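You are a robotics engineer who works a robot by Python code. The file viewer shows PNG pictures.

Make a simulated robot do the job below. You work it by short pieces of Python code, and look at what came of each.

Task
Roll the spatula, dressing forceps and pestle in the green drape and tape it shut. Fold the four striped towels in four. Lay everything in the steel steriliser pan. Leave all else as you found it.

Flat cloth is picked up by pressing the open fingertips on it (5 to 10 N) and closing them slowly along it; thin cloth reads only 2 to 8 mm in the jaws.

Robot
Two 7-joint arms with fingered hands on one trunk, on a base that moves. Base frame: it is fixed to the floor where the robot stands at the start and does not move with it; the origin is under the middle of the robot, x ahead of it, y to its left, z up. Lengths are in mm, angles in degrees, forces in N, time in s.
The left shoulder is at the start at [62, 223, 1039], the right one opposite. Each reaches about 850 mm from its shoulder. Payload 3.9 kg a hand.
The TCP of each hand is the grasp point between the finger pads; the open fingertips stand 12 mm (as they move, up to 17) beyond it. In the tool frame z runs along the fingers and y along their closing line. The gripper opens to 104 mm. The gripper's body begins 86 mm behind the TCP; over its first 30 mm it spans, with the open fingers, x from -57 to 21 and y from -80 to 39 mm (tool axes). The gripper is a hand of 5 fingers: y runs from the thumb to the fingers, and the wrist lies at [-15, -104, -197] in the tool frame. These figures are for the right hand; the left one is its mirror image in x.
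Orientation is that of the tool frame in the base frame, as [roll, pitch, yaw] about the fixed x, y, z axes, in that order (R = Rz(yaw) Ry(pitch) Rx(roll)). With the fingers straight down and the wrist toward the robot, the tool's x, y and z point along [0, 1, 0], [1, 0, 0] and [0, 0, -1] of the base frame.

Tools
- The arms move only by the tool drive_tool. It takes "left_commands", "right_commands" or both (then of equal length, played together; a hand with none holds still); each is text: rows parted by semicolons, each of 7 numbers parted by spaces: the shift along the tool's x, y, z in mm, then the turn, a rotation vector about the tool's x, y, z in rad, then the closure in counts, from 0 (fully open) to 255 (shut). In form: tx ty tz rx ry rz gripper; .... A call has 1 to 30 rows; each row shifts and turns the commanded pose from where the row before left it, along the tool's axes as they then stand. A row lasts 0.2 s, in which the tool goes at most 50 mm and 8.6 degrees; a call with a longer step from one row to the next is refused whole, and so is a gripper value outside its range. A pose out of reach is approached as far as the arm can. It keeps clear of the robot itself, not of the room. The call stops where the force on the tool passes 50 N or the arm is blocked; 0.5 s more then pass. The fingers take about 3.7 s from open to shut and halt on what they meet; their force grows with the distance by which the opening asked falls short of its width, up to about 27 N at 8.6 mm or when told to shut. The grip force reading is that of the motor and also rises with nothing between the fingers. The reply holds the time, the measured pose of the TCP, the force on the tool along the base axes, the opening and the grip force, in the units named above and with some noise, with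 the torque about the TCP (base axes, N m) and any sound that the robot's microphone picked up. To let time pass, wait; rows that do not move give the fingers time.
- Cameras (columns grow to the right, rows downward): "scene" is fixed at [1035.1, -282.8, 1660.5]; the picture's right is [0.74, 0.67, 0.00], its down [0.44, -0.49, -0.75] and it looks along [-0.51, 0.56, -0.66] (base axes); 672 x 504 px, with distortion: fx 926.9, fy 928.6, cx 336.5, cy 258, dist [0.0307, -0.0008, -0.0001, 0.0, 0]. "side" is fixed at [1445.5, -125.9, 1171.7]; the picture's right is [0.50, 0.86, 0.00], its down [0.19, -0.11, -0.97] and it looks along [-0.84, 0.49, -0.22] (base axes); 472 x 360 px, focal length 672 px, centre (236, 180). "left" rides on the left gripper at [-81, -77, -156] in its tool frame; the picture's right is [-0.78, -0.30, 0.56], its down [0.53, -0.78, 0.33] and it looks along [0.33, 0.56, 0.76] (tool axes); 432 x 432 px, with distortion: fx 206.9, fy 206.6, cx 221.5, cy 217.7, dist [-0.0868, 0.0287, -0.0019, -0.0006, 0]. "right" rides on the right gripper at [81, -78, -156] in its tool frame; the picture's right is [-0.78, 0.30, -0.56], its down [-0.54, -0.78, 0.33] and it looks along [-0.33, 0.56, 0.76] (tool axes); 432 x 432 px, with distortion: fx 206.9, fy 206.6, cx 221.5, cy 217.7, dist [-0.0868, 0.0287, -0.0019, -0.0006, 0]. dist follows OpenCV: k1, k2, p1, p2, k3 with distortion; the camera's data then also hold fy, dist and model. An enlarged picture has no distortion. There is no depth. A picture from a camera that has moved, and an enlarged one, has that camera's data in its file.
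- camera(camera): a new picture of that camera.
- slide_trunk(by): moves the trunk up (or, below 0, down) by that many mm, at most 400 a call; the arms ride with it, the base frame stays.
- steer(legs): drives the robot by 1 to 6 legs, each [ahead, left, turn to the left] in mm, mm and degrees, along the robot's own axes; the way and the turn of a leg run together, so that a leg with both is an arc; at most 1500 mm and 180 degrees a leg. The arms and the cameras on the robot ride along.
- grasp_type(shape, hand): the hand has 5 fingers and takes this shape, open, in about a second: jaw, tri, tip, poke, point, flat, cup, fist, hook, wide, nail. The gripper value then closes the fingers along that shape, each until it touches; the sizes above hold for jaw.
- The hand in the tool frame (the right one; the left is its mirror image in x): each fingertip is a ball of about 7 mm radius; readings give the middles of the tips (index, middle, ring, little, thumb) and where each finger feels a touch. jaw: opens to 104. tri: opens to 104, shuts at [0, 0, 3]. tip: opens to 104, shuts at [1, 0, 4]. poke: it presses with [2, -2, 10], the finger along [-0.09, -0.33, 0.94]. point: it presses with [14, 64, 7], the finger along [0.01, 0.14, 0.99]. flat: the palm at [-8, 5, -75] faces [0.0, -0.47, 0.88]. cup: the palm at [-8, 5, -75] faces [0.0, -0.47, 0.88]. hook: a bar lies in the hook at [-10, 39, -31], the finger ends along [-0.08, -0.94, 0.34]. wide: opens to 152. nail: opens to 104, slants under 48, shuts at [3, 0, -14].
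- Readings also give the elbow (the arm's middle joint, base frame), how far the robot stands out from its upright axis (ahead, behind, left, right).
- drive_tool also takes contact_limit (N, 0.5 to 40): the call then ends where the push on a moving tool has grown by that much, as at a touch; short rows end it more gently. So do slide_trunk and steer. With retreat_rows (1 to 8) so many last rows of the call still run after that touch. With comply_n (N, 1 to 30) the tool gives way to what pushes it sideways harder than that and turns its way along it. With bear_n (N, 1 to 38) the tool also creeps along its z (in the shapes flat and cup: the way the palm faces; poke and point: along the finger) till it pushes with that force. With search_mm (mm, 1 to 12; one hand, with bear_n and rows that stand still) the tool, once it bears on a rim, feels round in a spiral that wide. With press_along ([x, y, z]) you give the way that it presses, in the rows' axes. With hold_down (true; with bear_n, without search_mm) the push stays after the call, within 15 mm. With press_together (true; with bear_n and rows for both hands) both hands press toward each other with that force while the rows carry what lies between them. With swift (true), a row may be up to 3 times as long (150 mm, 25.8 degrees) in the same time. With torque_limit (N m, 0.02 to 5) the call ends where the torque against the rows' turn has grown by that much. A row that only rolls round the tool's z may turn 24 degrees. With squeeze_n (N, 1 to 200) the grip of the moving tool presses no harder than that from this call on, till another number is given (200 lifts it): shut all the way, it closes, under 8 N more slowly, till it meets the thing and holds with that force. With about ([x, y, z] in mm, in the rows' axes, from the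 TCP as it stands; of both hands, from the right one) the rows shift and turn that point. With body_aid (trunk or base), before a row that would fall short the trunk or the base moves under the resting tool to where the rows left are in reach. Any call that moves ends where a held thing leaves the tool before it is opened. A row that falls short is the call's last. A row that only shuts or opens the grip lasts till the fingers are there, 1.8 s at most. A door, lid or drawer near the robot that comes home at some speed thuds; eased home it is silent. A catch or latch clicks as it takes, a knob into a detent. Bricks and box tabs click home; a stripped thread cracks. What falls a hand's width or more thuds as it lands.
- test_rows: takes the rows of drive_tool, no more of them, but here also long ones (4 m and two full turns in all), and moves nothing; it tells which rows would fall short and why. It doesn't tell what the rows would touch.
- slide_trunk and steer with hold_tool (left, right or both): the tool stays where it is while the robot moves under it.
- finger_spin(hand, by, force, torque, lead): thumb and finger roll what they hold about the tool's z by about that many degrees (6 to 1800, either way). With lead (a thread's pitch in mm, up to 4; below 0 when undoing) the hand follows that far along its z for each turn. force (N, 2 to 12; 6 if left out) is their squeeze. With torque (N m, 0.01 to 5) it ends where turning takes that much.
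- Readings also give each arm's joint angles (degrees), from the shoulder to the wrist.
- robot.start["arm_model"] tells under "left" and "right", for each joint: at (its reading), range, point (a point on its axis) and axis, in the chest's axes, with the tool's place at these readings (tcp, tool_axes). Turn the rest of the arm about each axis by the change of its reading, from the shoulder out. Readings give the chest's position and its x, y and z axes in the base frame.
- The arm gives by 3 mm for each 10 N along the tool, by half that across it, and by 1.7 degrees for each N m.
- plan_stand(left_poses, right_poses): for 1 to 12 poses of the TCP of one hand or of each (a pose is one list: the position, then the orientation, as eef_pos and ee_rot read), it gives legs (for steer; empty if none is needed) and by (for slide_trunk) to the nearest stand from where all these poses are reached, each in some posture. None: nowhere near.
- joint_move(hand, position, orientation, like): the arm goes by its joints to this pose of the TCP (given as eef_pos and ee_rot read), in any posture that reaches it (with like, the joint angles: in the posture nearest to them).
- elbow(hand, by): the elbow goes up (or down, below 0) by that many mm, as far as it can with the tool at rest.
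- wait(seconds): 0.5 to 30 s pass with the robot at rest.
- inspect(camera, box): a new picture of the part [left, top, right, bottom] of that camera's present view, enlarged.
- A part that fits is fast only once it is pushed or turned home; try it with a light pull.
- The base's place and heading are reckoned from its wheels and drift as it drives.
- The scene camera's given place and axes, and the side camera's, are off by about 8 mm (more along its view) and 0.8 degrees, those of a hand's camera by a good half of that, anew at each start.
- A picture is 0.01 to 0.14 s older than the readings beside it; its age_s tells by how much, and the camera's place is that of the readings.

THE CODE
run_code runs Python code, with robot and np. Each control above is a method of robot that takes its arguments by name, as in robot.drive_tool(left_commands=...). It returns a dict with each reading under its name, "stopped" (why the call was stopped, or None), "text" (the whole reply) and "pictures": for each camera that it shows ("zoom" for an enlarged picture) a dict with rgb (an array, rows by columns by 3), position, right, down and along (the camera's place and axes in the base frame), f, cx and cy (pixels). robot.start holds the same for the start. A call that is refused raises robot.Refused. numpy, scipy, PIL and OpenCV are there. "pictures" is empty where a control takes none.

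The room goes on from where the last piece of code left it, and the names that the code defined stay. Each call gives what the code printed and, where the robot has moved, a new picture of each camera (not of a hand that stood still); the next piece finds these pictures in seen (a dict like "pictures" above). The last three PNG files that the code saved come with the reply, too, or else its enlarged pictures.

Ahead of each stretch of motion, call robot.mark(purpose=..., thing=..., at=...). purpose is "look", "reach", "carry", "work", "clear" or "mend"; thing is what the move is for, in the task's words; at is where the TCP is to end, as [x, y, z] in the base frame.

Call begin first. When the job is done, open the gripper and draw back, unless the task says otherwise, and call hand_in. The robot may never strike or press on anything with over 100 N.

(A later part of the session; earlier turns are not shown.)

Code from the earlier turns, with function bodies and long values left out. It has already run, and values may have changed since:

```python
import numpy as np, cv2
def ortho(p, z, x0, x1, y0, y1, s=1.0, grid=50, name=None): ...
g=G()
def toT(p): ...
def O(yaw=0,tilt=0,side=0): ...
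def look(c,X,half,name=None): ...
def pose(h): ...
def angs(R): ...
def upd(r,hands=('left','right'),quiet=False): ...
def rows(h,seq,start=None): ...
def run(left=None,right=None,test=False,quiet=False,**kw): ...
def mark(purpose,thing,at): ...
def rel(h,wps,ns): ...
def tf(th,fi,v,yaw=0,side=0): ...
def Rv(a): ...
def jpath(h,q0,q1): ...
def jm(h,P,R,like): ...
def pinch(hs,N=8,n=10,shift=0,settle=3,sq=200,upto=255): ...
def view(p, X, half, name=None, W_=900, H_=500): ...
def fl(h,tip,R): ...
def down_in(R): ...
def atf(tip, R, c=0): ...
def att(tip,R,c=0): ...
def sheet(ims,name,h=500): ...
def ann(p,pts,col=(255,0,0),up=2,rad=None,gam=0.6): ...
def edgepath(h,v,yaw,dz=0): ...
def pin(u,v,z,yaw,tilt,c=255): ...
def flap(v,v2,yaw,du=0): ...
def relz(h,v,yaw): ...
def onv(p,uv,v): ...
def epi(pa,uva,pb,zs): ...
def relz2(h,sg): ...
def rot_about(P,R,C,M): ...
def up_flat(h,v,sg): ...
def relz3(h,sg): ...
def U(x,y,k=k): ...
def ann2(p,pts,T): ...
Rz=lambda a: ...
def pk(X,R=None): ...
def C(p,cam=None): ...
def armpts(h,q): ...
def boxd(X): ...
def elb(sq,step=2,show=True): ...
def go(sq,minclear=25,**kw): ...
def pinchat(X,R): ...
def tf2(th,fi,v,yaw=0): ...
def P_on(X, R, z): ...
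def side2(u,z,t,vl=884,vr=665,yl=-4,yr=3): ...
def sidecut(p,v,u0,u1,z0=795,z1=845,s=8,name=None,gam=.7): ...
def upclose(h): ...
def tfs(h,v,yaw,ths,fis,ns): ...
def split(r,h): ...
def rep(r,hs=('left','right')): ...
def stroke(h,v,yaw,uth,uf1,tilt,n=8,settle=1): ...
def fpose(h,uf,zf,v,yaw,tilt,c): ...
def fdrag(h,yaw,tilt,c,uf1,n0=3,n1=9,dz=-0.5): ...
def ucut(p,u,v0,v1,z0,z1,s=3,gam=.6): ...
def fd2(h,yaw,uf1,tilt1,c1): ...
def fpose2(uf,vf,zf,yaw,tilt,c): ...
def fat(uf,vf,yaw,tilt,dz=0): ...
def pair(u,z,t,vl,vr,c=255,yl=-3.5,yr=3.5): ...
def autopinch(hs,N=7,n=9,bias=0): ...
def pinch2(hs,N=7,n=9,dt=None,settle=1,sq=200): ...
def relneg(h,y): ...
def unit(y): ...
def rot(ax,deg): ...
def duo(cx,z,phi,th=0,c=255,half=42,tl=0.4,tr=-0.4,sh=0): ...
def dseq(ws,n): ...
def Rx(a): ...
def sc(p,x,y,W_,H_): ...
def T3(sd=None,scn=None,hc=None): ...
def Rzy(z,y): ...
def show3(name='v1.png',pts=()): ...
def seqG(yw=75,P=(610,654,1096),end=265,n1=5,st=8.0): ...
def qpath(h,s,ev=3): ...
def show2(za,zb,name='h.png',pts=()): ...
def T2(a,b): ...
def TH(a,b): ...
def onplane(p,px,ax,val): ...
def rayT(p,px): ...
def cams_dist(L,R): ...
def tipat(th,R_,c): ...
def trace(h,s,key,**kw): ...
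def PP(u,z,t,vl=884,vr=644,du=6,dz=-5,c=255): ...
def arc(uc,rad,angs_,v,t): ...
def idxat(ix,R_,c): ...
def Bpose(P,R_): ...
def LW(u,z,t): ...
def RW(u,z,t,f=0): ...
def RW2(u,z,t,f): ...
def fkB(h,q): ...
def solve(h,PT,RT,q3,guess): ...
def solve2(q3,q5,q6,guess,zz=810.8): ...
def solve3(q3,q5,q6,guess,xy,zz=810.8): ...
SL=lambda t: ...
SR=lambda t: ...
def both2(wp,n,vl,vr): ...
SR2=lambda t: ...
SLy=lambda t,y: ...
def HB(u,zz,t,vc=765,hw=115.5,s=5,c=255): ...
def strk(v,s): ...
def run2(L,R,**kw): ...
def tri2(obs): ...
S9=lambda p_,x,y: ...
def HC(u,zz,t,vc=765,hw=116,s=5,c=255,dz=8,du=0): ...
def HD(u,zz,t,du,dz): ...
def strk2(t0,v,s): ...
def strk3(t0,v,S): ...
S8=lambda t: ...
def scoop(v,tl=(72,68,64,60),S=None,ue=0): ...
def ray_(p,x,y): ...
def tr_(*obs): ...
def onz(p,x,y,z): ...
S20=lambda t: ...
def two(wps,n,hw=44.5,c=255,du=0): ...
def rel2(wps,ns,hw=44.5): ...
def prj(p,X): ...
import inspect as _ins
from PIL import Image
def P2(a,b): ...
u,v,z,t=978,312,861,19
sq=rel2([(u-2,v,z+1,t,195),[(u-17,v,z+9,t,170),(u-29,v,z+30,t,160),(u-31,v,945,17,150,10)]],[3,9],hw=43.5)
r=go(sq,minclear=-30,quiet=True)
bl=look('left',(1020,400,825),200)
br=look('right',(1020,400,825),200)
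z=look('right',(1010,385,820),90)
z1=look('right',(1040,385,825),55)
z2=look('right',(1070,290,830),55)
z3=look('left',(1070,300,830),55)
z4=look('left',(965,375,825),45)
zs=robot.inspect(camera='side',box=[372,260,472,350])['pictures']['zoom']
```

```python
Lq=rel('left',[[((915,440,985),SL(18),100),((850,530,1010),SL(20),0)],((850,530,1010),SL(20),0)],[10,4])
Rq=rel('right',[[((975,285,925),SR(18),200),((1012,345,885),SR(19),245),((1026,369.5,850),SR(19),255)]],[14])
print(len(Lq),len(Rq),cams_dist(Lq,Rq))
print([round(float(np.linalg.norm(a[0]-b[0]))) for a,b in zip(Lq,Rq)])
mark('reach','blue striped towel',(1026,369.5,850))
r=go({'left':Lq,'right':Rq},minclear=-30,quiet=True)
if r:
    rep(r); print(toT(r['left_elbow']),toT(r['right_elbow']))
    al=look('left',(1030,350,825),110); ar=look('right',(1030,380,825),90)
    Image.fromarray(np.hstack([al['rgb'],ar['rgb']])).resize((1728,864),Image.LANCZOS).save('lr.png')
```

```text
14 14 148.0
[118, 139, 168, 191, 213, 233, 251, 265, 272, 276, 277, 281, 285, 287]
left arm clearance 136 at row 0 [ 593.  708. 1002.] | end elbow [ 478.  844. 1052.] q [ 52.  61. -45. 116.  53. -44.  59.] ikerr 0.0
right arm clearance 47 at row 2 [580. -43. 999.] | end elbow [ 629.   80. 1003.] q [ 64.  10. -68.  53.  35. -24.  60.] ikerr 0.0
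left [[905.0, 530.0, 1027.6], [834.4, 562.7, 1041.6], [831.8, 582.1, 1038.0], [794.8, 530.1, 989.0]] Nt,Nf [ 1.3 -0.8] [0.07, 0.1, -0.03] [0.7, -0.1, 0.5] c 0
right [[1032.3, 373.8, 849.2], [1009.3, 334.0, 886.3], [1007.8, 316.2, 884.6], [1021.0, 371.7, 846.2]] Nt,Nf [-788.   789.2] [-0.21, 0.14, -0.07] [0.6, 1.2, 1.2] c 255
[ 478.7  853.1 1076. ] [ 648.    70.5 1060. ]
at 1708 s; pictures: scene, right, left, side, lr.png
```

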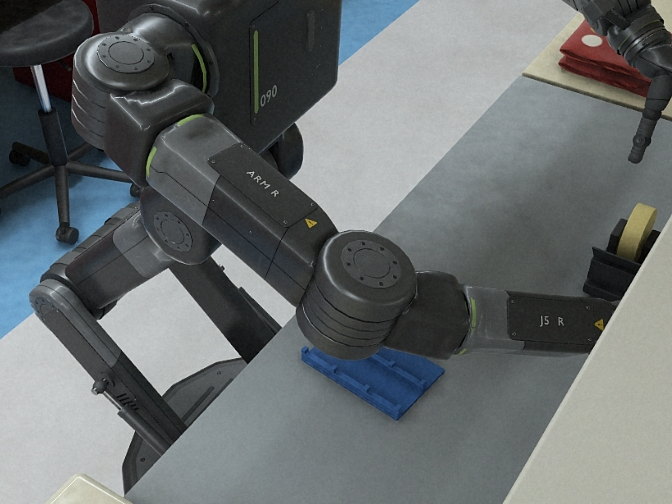

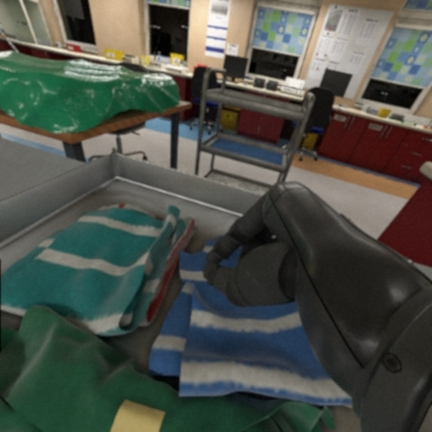

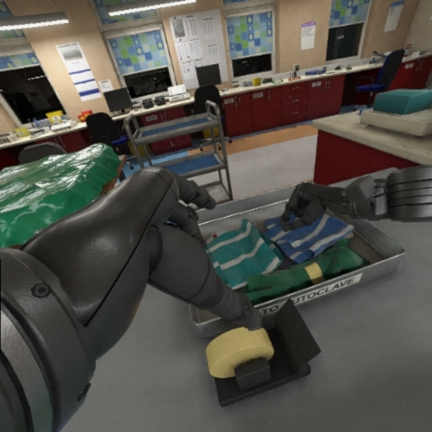

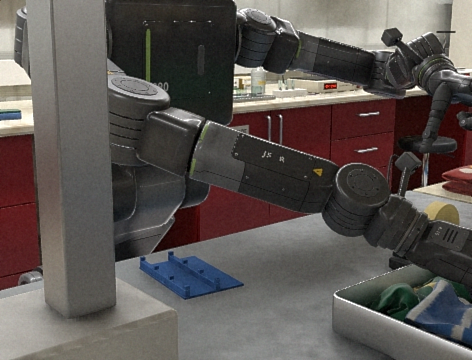

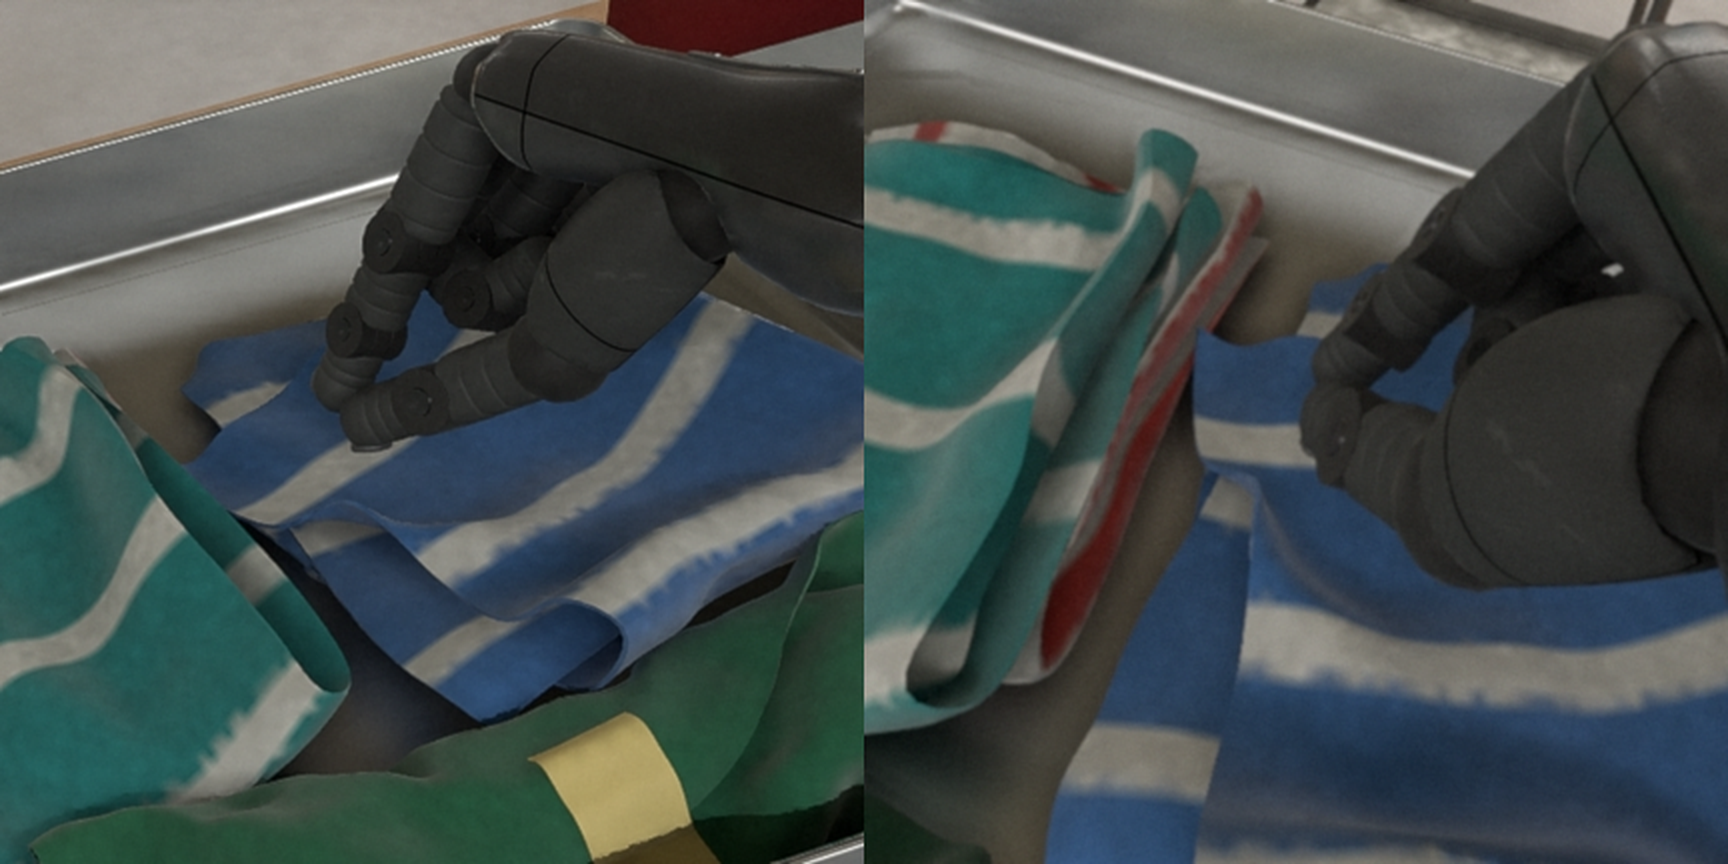

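```python
mark('work','blue striped towel',(1062,352,828))
f0=np.array(g.st['right_wrist_force'])
s=rel('right',[((1031,371,819),SR(19),255)],[6])
r=run(right=s,quiet=True,contact_limit=1.5)
print(r['stopped'],pose('right')[0],np.array(r['right_wrist_force'])-f0); rep(r,('right',))
al=look('left',(1030,350,825),110); ar=look('right',(1030,380,825),90)
Image.fromarray(np.hstack([al['rgb'],ar['rgb']])).resize((1728,864),Image.LANCZOS).save('lr.png')
```

```text
stopped in row 6 (right hand): the force on the tool changed by as much as was asked; the commanded pose now lies on the row's line, as far along as the tool got [1029.9  370.8  826.5] [-0.4  0.5  1. ]
right [[1034.5, 374.3, 825.9], [1012.0, 333.6, 866.9], [1011.3, 314.8, 863.9], [1026.0, 372.3, 823.8]] Nt,Nf [-54.5  56.7] [-0.21, 0.13, -0.12] [0.2, 1.7, 2.2] c 255
at 1711 s; pictures: scene, right, side, lr.png
```

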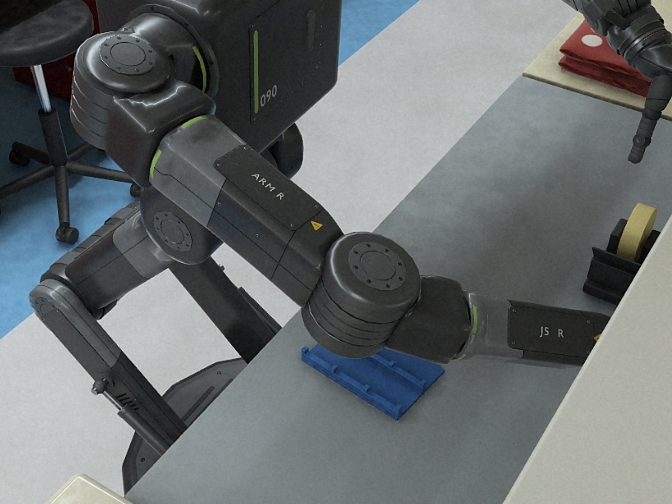

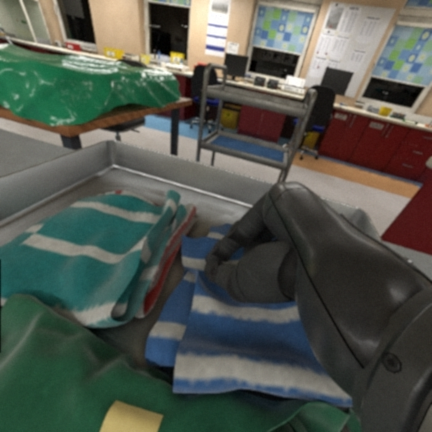

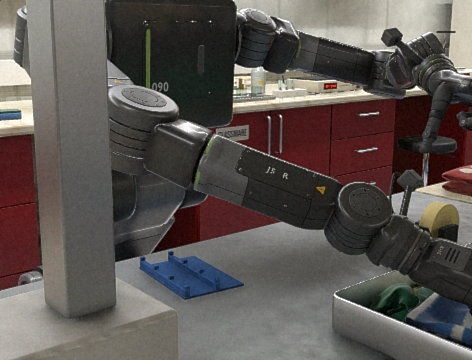

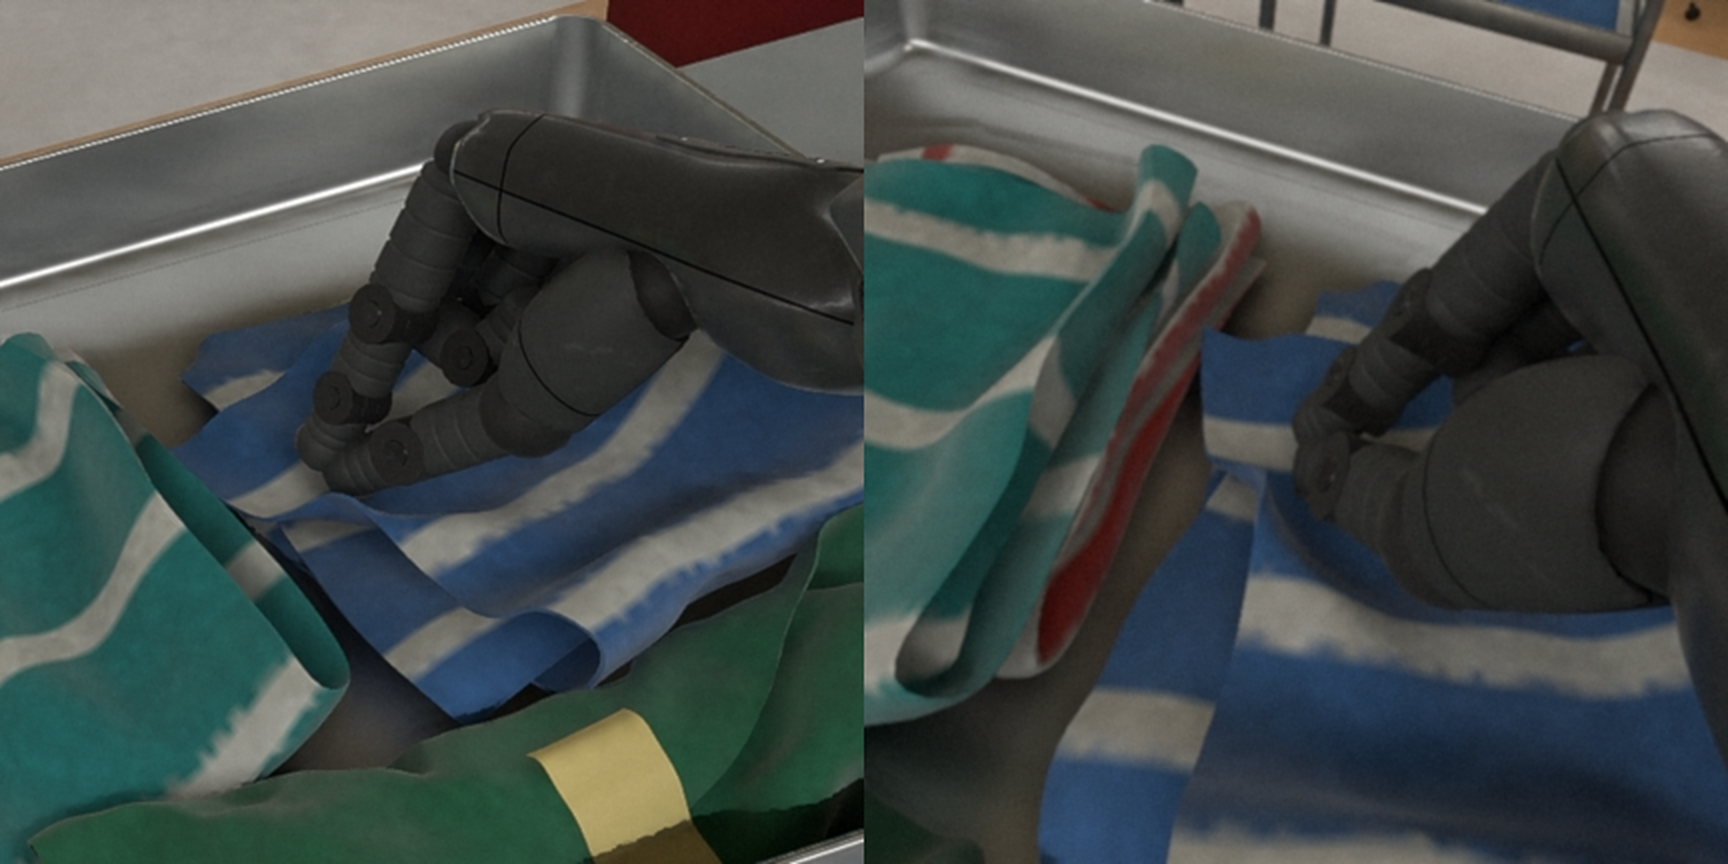

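```python
s=rel('right',[((1049,362,826),SR(19),255)],[6])
r=run(right=s,quiet=True)
print(r['stopped'],pose('right')[0],np.array(r['right_wrist_force'])-f0); rep(r,('right',))
al=look('left',(1030,350,825),110); ar=look('right',(1030,380,825),90)
Image.fromarray(np.hstack([al['rgb'],ar['rgb']])).resize((1728,864),Image.LANCZOS).save('lr.png')
```

```text
None [1049.1  361.6  826.6] [-1.   0.1  2.7]
right [[1052.7, 365.3, 825.0], [1032.7, 322.4, 868.9], [1031.9, 305.7, 865.1], [1044.3, 362.3, 821.4]] Nt,Nf [-105.   108.9] [-0.22, 0.15, -0.1] [-0.4, 1.3, 3.9] c 255
at 1715 s; pictures: scene, right, side, lr.png
```

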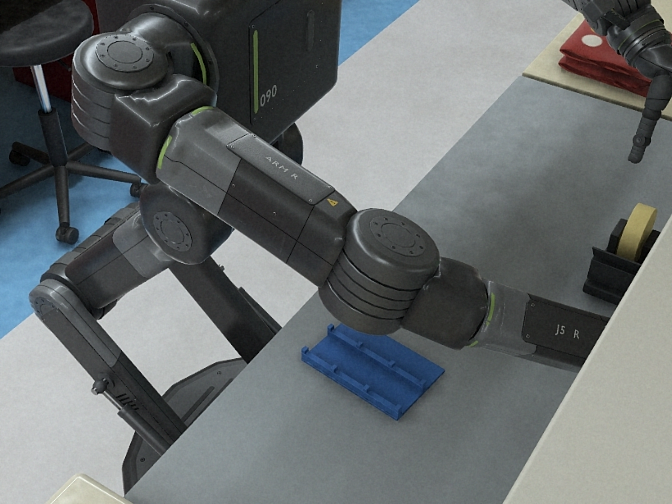

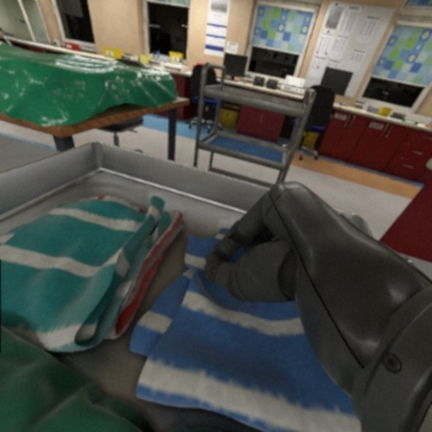

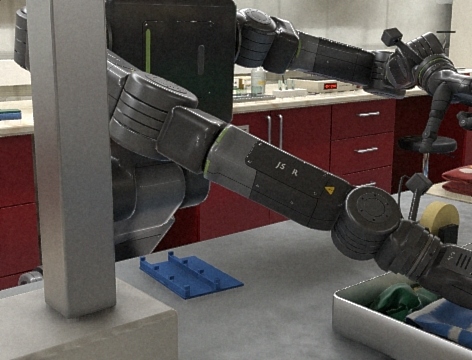

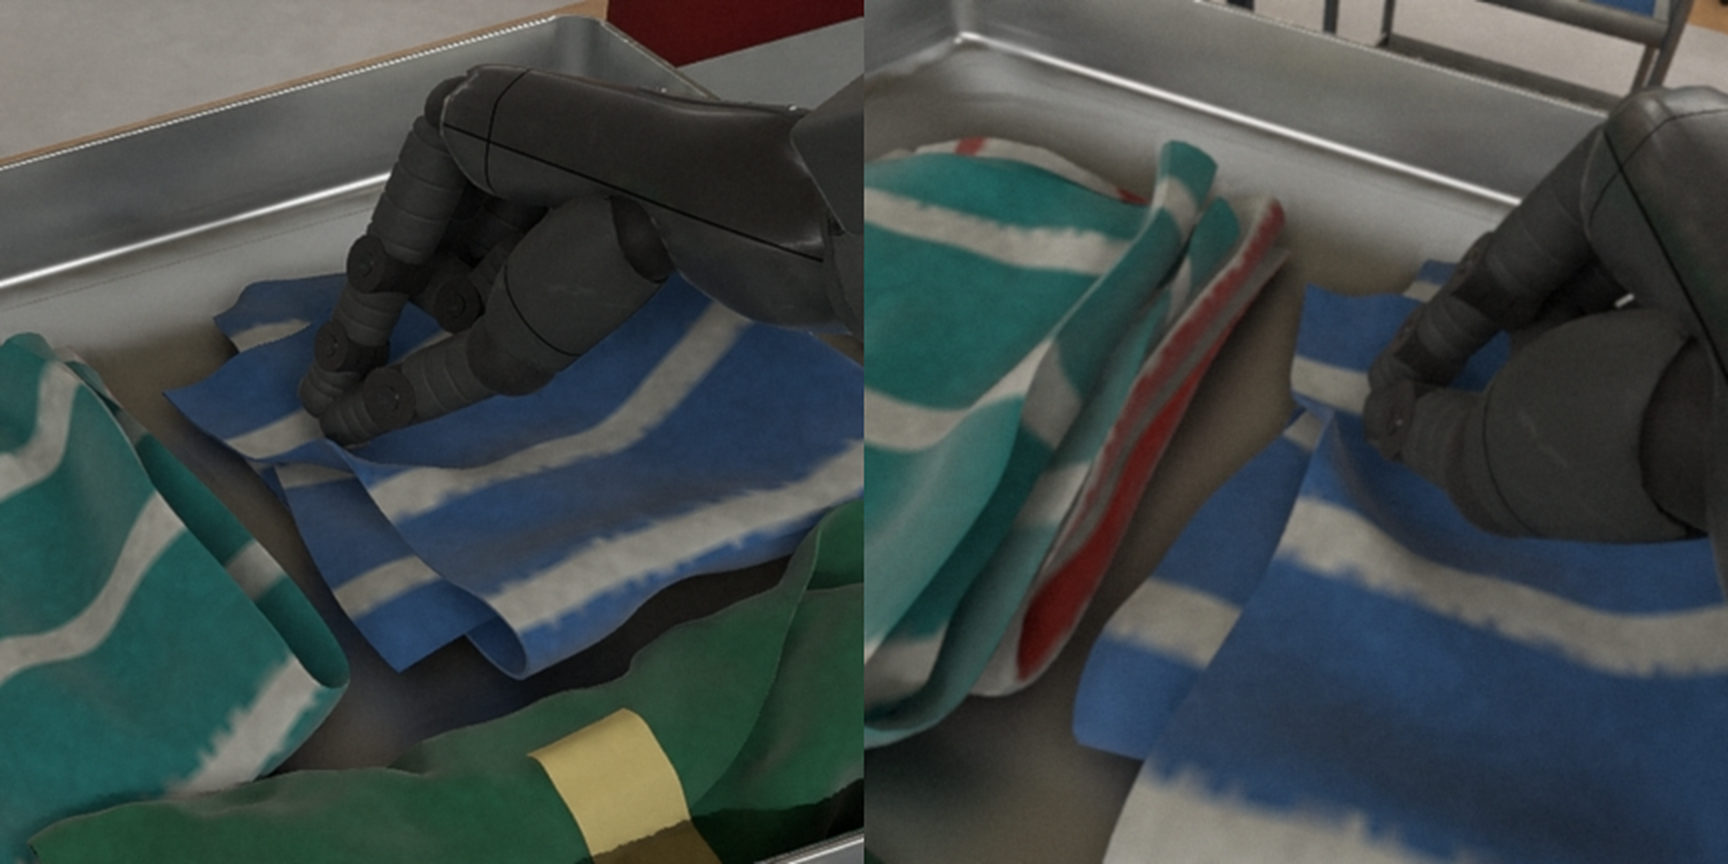

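```python
print('L1 corner',P2((165,393),(1307,285)))
print('L2 kink',P2((248,285),(1422,262)))
print('L2 stripe end',P2((235,340),(1405,290)))
print('L2 spine',P2((400,670),(1078,742)))
print('L1 stripe3 end',P2((232,447),(1292,375)))
print('L1 stripe2 end',P2((380,503),(1290,522)))
for z in (812,818,824): print(z,onz(al,215/2,317/2,z),onz(al,248/2,285/2,z))
z1=look('left',(1060,385,820),45); z2=look('right',(1060,385,820),45)
Image.fromarray(np.hstack([z1['rgb'],z2['rgb']])).resize((1728,864),Image.LANCZOS).save('a.png')
```

```text
L1 corner (array([1082.,  400.,  815.]), np.float64(1.0))
L2 kink (array([1088.,  369.,  835.]), np.float64(4.6))
L2 stripe end (array([1091.,  373.,  817.]), np.float64(2.1))
L2 spine (array([964., 393., 815.]), np.float64(0.8))
L1 stripe3 end (array([1053.,  392.,  812.]), np.float64(2.3))
L1 stripe2 end (array([1006.,  374.,  825.]), np.float64(1.2))
812 [1113.  370.  812.] [1124.  353.  812.]
818 [1106.  373.  818.] [1116.  357.  818.]
824 [1099.  376.  824.] [1109.  360.  824.]
at 1717 s; pictures: a.png
```

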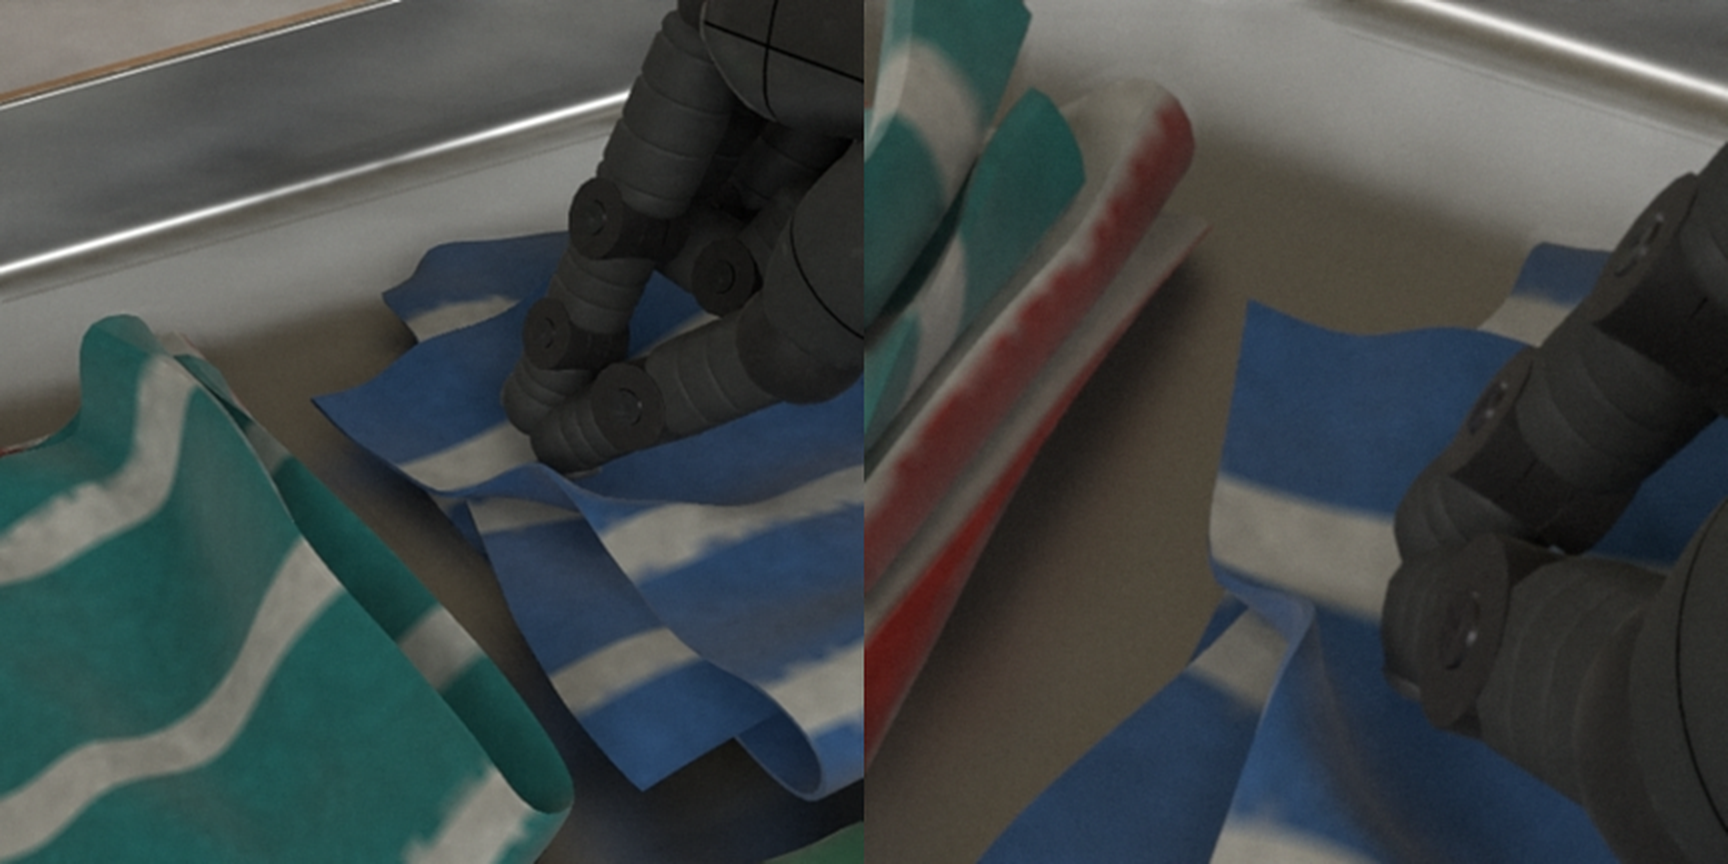

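```python
print('L2 stripe1 end',P2((345,605),(1125,615)))
print('L1 stripe1 end',P2((500,610),(1143,790)))
print('L2 stripe2 end',P2((283,478),(1290,437)))
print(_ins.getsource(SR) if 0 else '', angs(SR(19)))
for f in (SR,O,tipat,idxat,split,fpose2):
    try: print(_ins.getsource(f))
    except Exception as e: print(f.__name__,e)
o1=ortho(al,815,930,1150,260,440,s=4.5,grid=20,name='o1.png')
o2=ortho(ar,815,930,1150,260,440,s=4.5,grid=20,name='o2.png')
```

```text
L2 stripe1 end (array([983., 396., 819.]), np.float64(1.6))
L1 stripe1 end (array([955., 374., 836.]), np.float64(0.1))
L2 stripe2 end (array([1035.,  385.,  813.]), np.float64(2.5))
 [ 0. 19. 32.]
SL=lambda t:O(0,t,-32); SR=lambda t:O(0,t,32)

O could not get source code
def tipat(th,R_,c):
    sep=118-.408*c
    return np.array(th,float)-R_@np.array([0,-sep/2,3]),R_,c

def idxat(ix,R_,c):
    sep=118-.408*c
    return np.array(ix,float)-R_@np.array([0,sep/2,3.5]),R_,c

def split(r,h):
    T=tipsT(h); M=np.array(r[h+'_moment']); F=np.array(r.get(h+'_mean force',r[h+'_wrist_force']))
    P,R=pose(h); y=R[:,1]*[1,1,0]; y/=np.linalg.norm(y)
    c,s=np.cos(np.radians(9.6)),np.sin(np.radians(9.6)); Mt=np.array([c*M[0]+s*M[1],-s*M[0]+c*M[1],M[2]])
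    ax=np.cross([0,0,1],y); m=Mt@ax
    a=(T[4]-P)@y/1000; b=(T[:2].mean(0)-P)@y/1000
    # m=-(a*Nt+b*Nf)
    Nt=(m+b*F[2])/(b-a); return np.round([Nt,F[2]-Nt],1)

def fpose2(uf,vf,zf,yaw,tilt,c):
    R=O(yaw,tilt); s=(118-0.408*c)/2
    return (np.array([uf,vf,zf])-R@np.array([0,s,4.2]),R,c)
at 1717 s; pictures: o1.png, o2.png
```

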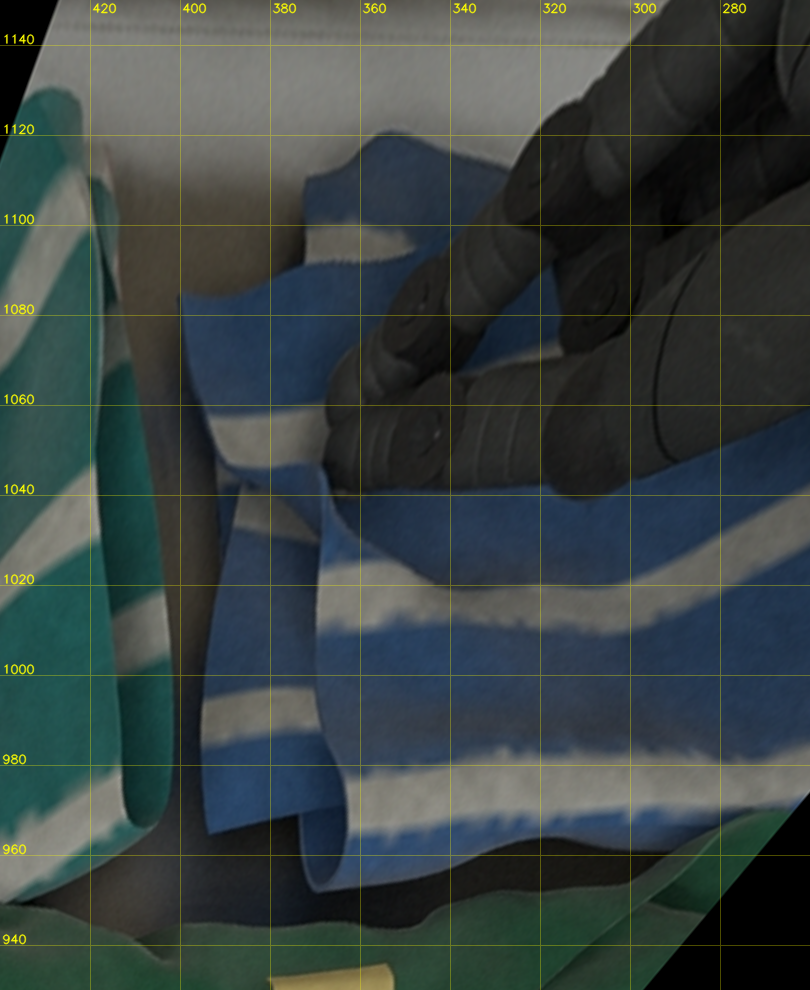

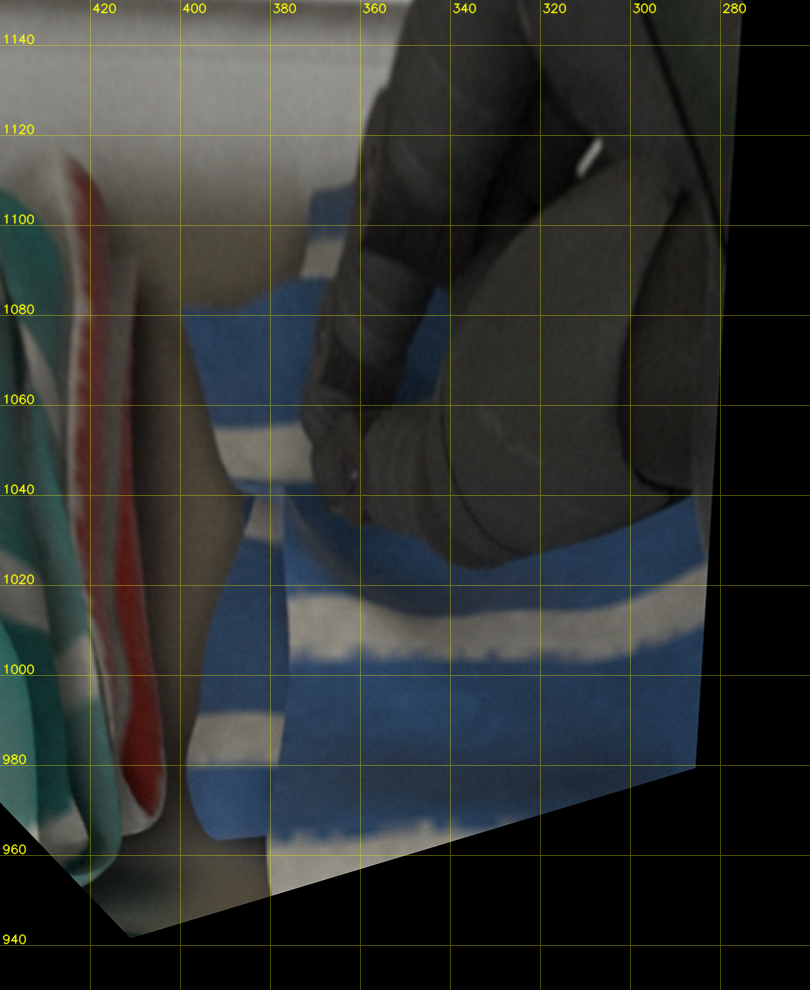

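```python
th=np.array([998,385,822.]); 
for yaw,side in ((-15,20),(-15,26),(-10,26),(-8,32)):
    Rm=O(yaw,2,side); c0=(118-64)/0.408; c1=(118-86)/0.408
    A=tipat(th+[0,0,14],Rm,c0); B=tipat(th,Rm,c0); Cc=tipat(th,Rm,c1)
    s=rel('right',[[((1046,364,845),O(0,17,32),240),(A[0]+[3,-3,14],O(yaw*.8,5,side+1),c0+10),A],B,Cc],[10,3,5])
    print(yaw,side,np.round(B[0]),np.round(B[0]+Rm@[3,32,4]),np.round(Cc[0]+Rm@[3,43,4]))
    elb({'right':s}); r=robot.test_rows(right_commands=rows('right',s)); print(r['text'][:200].replace('\n',' '))
```

```text
-15 20 [1029.  376.  826.] [1061.  371.  824.] [1082.  366.  825.]
right arm clearance 103 at row 0 [899. 246. 953.] | end elbow [ 646.  187. 1061.] q [ 75.  -8. -75.  23.  44. -42.  64.] ikerr 0.1
every row is in reach right fingertips at the last pose, as now bent (base frame): [[964.0, 531.0, 823.0], [954.0, 499.0, 878.0], [951.0, 483.0, 878.0], [948.0, 470.0, 878.0], [955.0, 528.0, 822.0]]
-15 26 [1028.  375.  826.] [1061.  371.  825.] [1082.  366.  825.]
right arm clearance 103 at row 0 [899. 246. 953.] | end elbow [ 647.  158. 1047.] q [ 73.  -3. -74.  31.  44. -39.  68.] ikerr 0.0
every row is in reach right fingertips at the last pose, as now bent (base frame): [[964.0, 531.0, 823.0], [954.0, 494.0, 875.0], [950.0, 477.0, 873.0], [948.0, 465.0, 872.0], [955.0, 529.0, 822.0]]
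-10 26 [1029.  378.  826.] [1062.  377.  825.] [1083.  373.  825.]
right arm clearance 103 at row 0 [899. 246. 953.] | end elbow [ 647.  165. 1052.] q [ 74.  -4. -73.  26.  52. -36.  56.] ikerr 0.1
every row is in reach right fingertips at the last pose, as now bent (base frame): [[964.0, 535.0, 823.0], [957.0, 497.0, 875.0], [955.0, 480.0, 873.0], [954.0, 468.0, 872.0], [955.0, 532.0, 822.0]]
-8 32 [1029.  379.  826.] [1062.  379.  825.] [1084.  376.  826.]
right arm clearance 103 at row 0 [899. 246. 953.] | end elbow [ 646.  151. 1043.] q [ 72.  -2. -71.  28.  60. -31.  49.] ikerr 0.0
every row is in reach right fingertips at the last pose, as now bent (base frame): [[964.0, 536.0, 823.0], [959.0, 493.0, 870.0], [957.0, 477.0, 867.0], [957.0, 464.0, 865.0], [955.0, 533.0, 822.0]]
at 1720 s; pictures: scene, side
```

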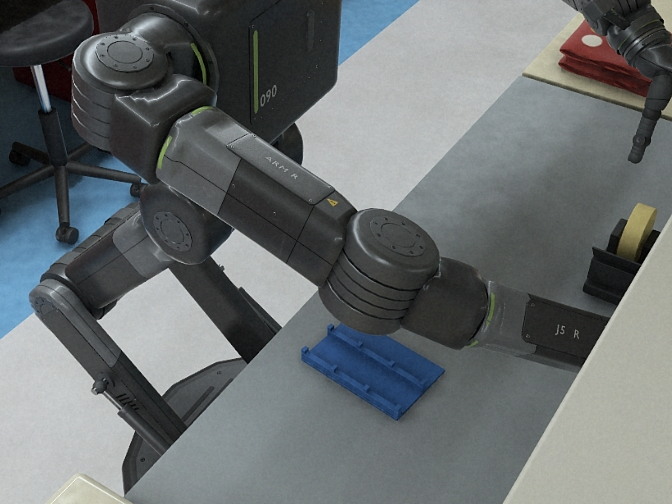

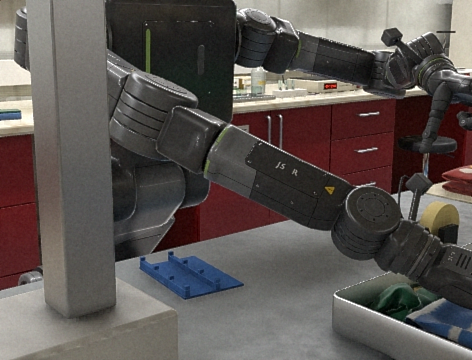

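```python
yaw,side=-19,26
Rm=O(yaw,2,side); c0=(118-64)/0.408
A=tipat(th+[0,0,13],Rm,c0)
mark('reach','blue striped towel',tuple(A[0]))
s=rel('right',[[((1047,363,843),O(-1,18,32),250),((1037,370,855),O(yaw*.65,8,side+2),175),(A[0]+[0,0,6],Rm,c0),A],A],[11,2])
r=go({'right':s},minclear=-30,quiet=True)
if r:
    rep(r,('right',)); f0=np.array(r['right_wrist_force']); m0=np.array(r['right_moment'])
    al=look('left',(1030,365,825),90); ar=look('right',(1030,380,825),90)
    Image.fromarray(np.hstack([al['rgb'],ar['rgb']])).resize((1728,864),Image.LANCZOS).save('lr.png')
    o1=ortho(al,815,930,1150,260,440,s=4.5,grid=20,name='o1.png')
```

```text
right arm clearance 106 at row 0 [897. 247. 956.] | end elbow [ 647.  139. 1043.] q [ 72.   0. -73.  41.  35. -46.  79.] ikerr 0.0
right [[1059.0, 366.0, 834.9], [1013.6, 349.5, 875.8], [1004.0, 332.1, 875.4], [996.1, 386.4, 833.5]] Nt,Nf [ 1.6 -0.7] [-0.16, 0.09, -0.09] [0.2, 1.0, 0.9] c 132
at 1724 s; pictures: scene, right, side, lr.png, o1.png
```

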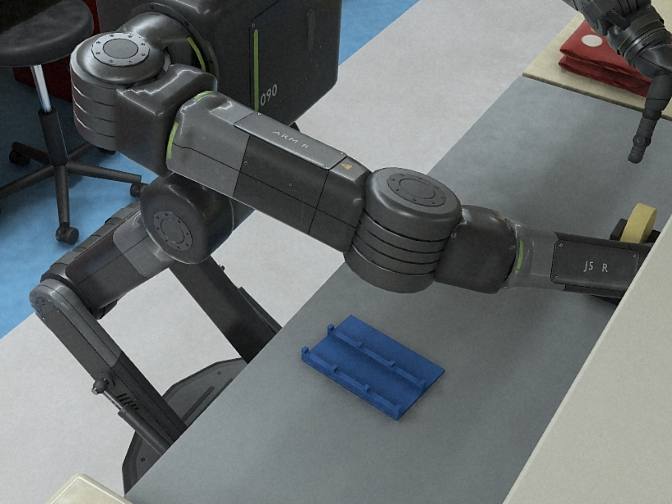

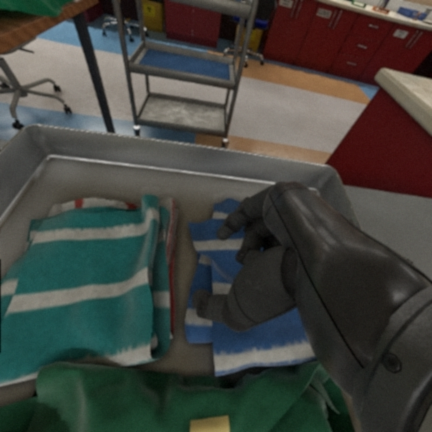

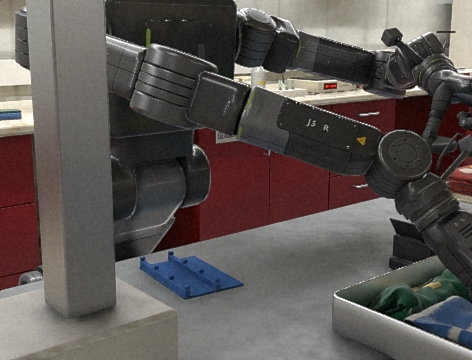

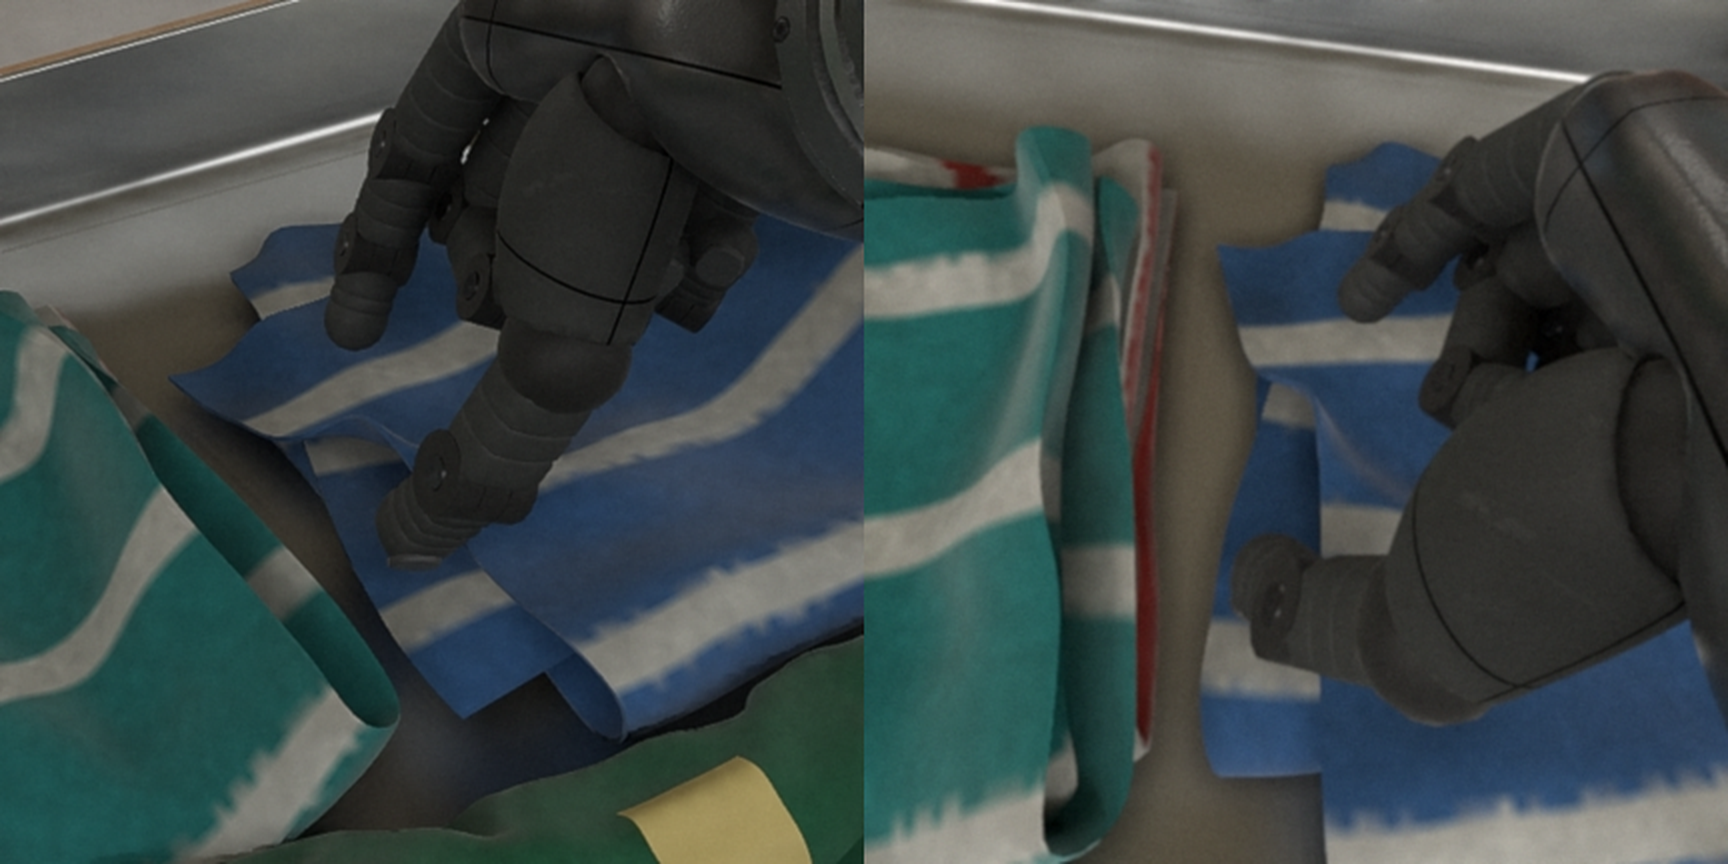

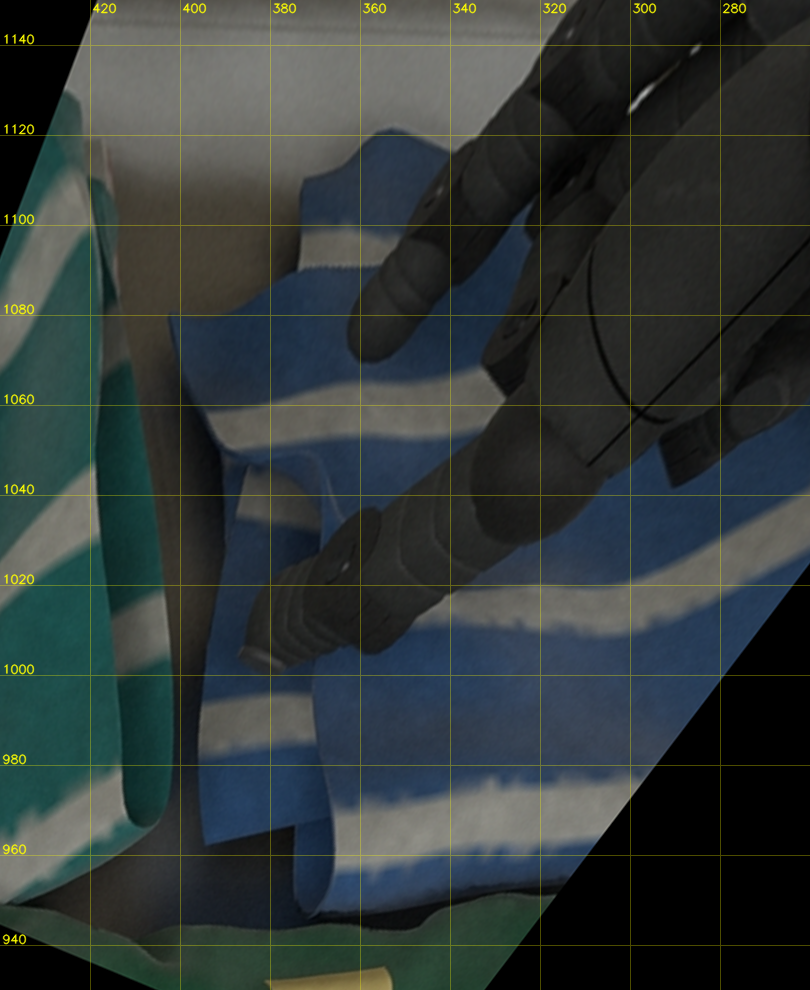

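```python
mark('work','blue striped towel',(1039,372,822))
Rm=O(yaw,6,side)
s=rel('right',[tipat([998.5,382.5,828],Rm,c0),tipat([998.5,382.5,813],Rm,c0)],[2,5])
r=run(right=s,quiet=True,contact_limit=2.0)
print(r['stopped'],pose('right')[0],np.array(r['right_wrist_force'])-f0,np.array(r['right_moment'])-m0); rep(r,('right',))
r=robot.wait(seconds=0.5); upd(r,quiet=True)
print(np.array(r['right_wrist_force'])-f0,np.array(r['right_moment'])-m0); print([l for l in r['text'].split('\n') if 'touch' in l or 'mean' in l])
al=look('left',(1030,365,825),90); ar=look('right',(1030,380,825),90)
Image.fromarray(np.hstack([al['rgb'],ar['rgb']])).resize((1728,864),Image.LANCZOS).save('lr.png')
```

```text
stopped in row 7 (right hand): the force on the tool changed by as much as was asked; the commanded pose now lies on the row's line, as far along as the tool got [1028.6  371.   823.7] [0.3 0.2 0.4] [0.  0.1 0. ]
right [[1060.4, 362.5, 823.3], [1012.3, 347.3, 861.4], [1002.5, 330.0, 860.8], [998.0, 383.4, 817.3]] Nt,Nf [ 2.8 -1.5] [-0.15, 0.14, -0.09] [0.5, 1.2, 1.3] c 132
[0.1 0.1 0. ] [0. 0. 0.]
['left_mean force: [0.44, 0.27, 0.61]', 'right_mean force: [0.39, 1.2, 1.0]']
at 1728 s; pictures: scene, right, side, lr.png
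```

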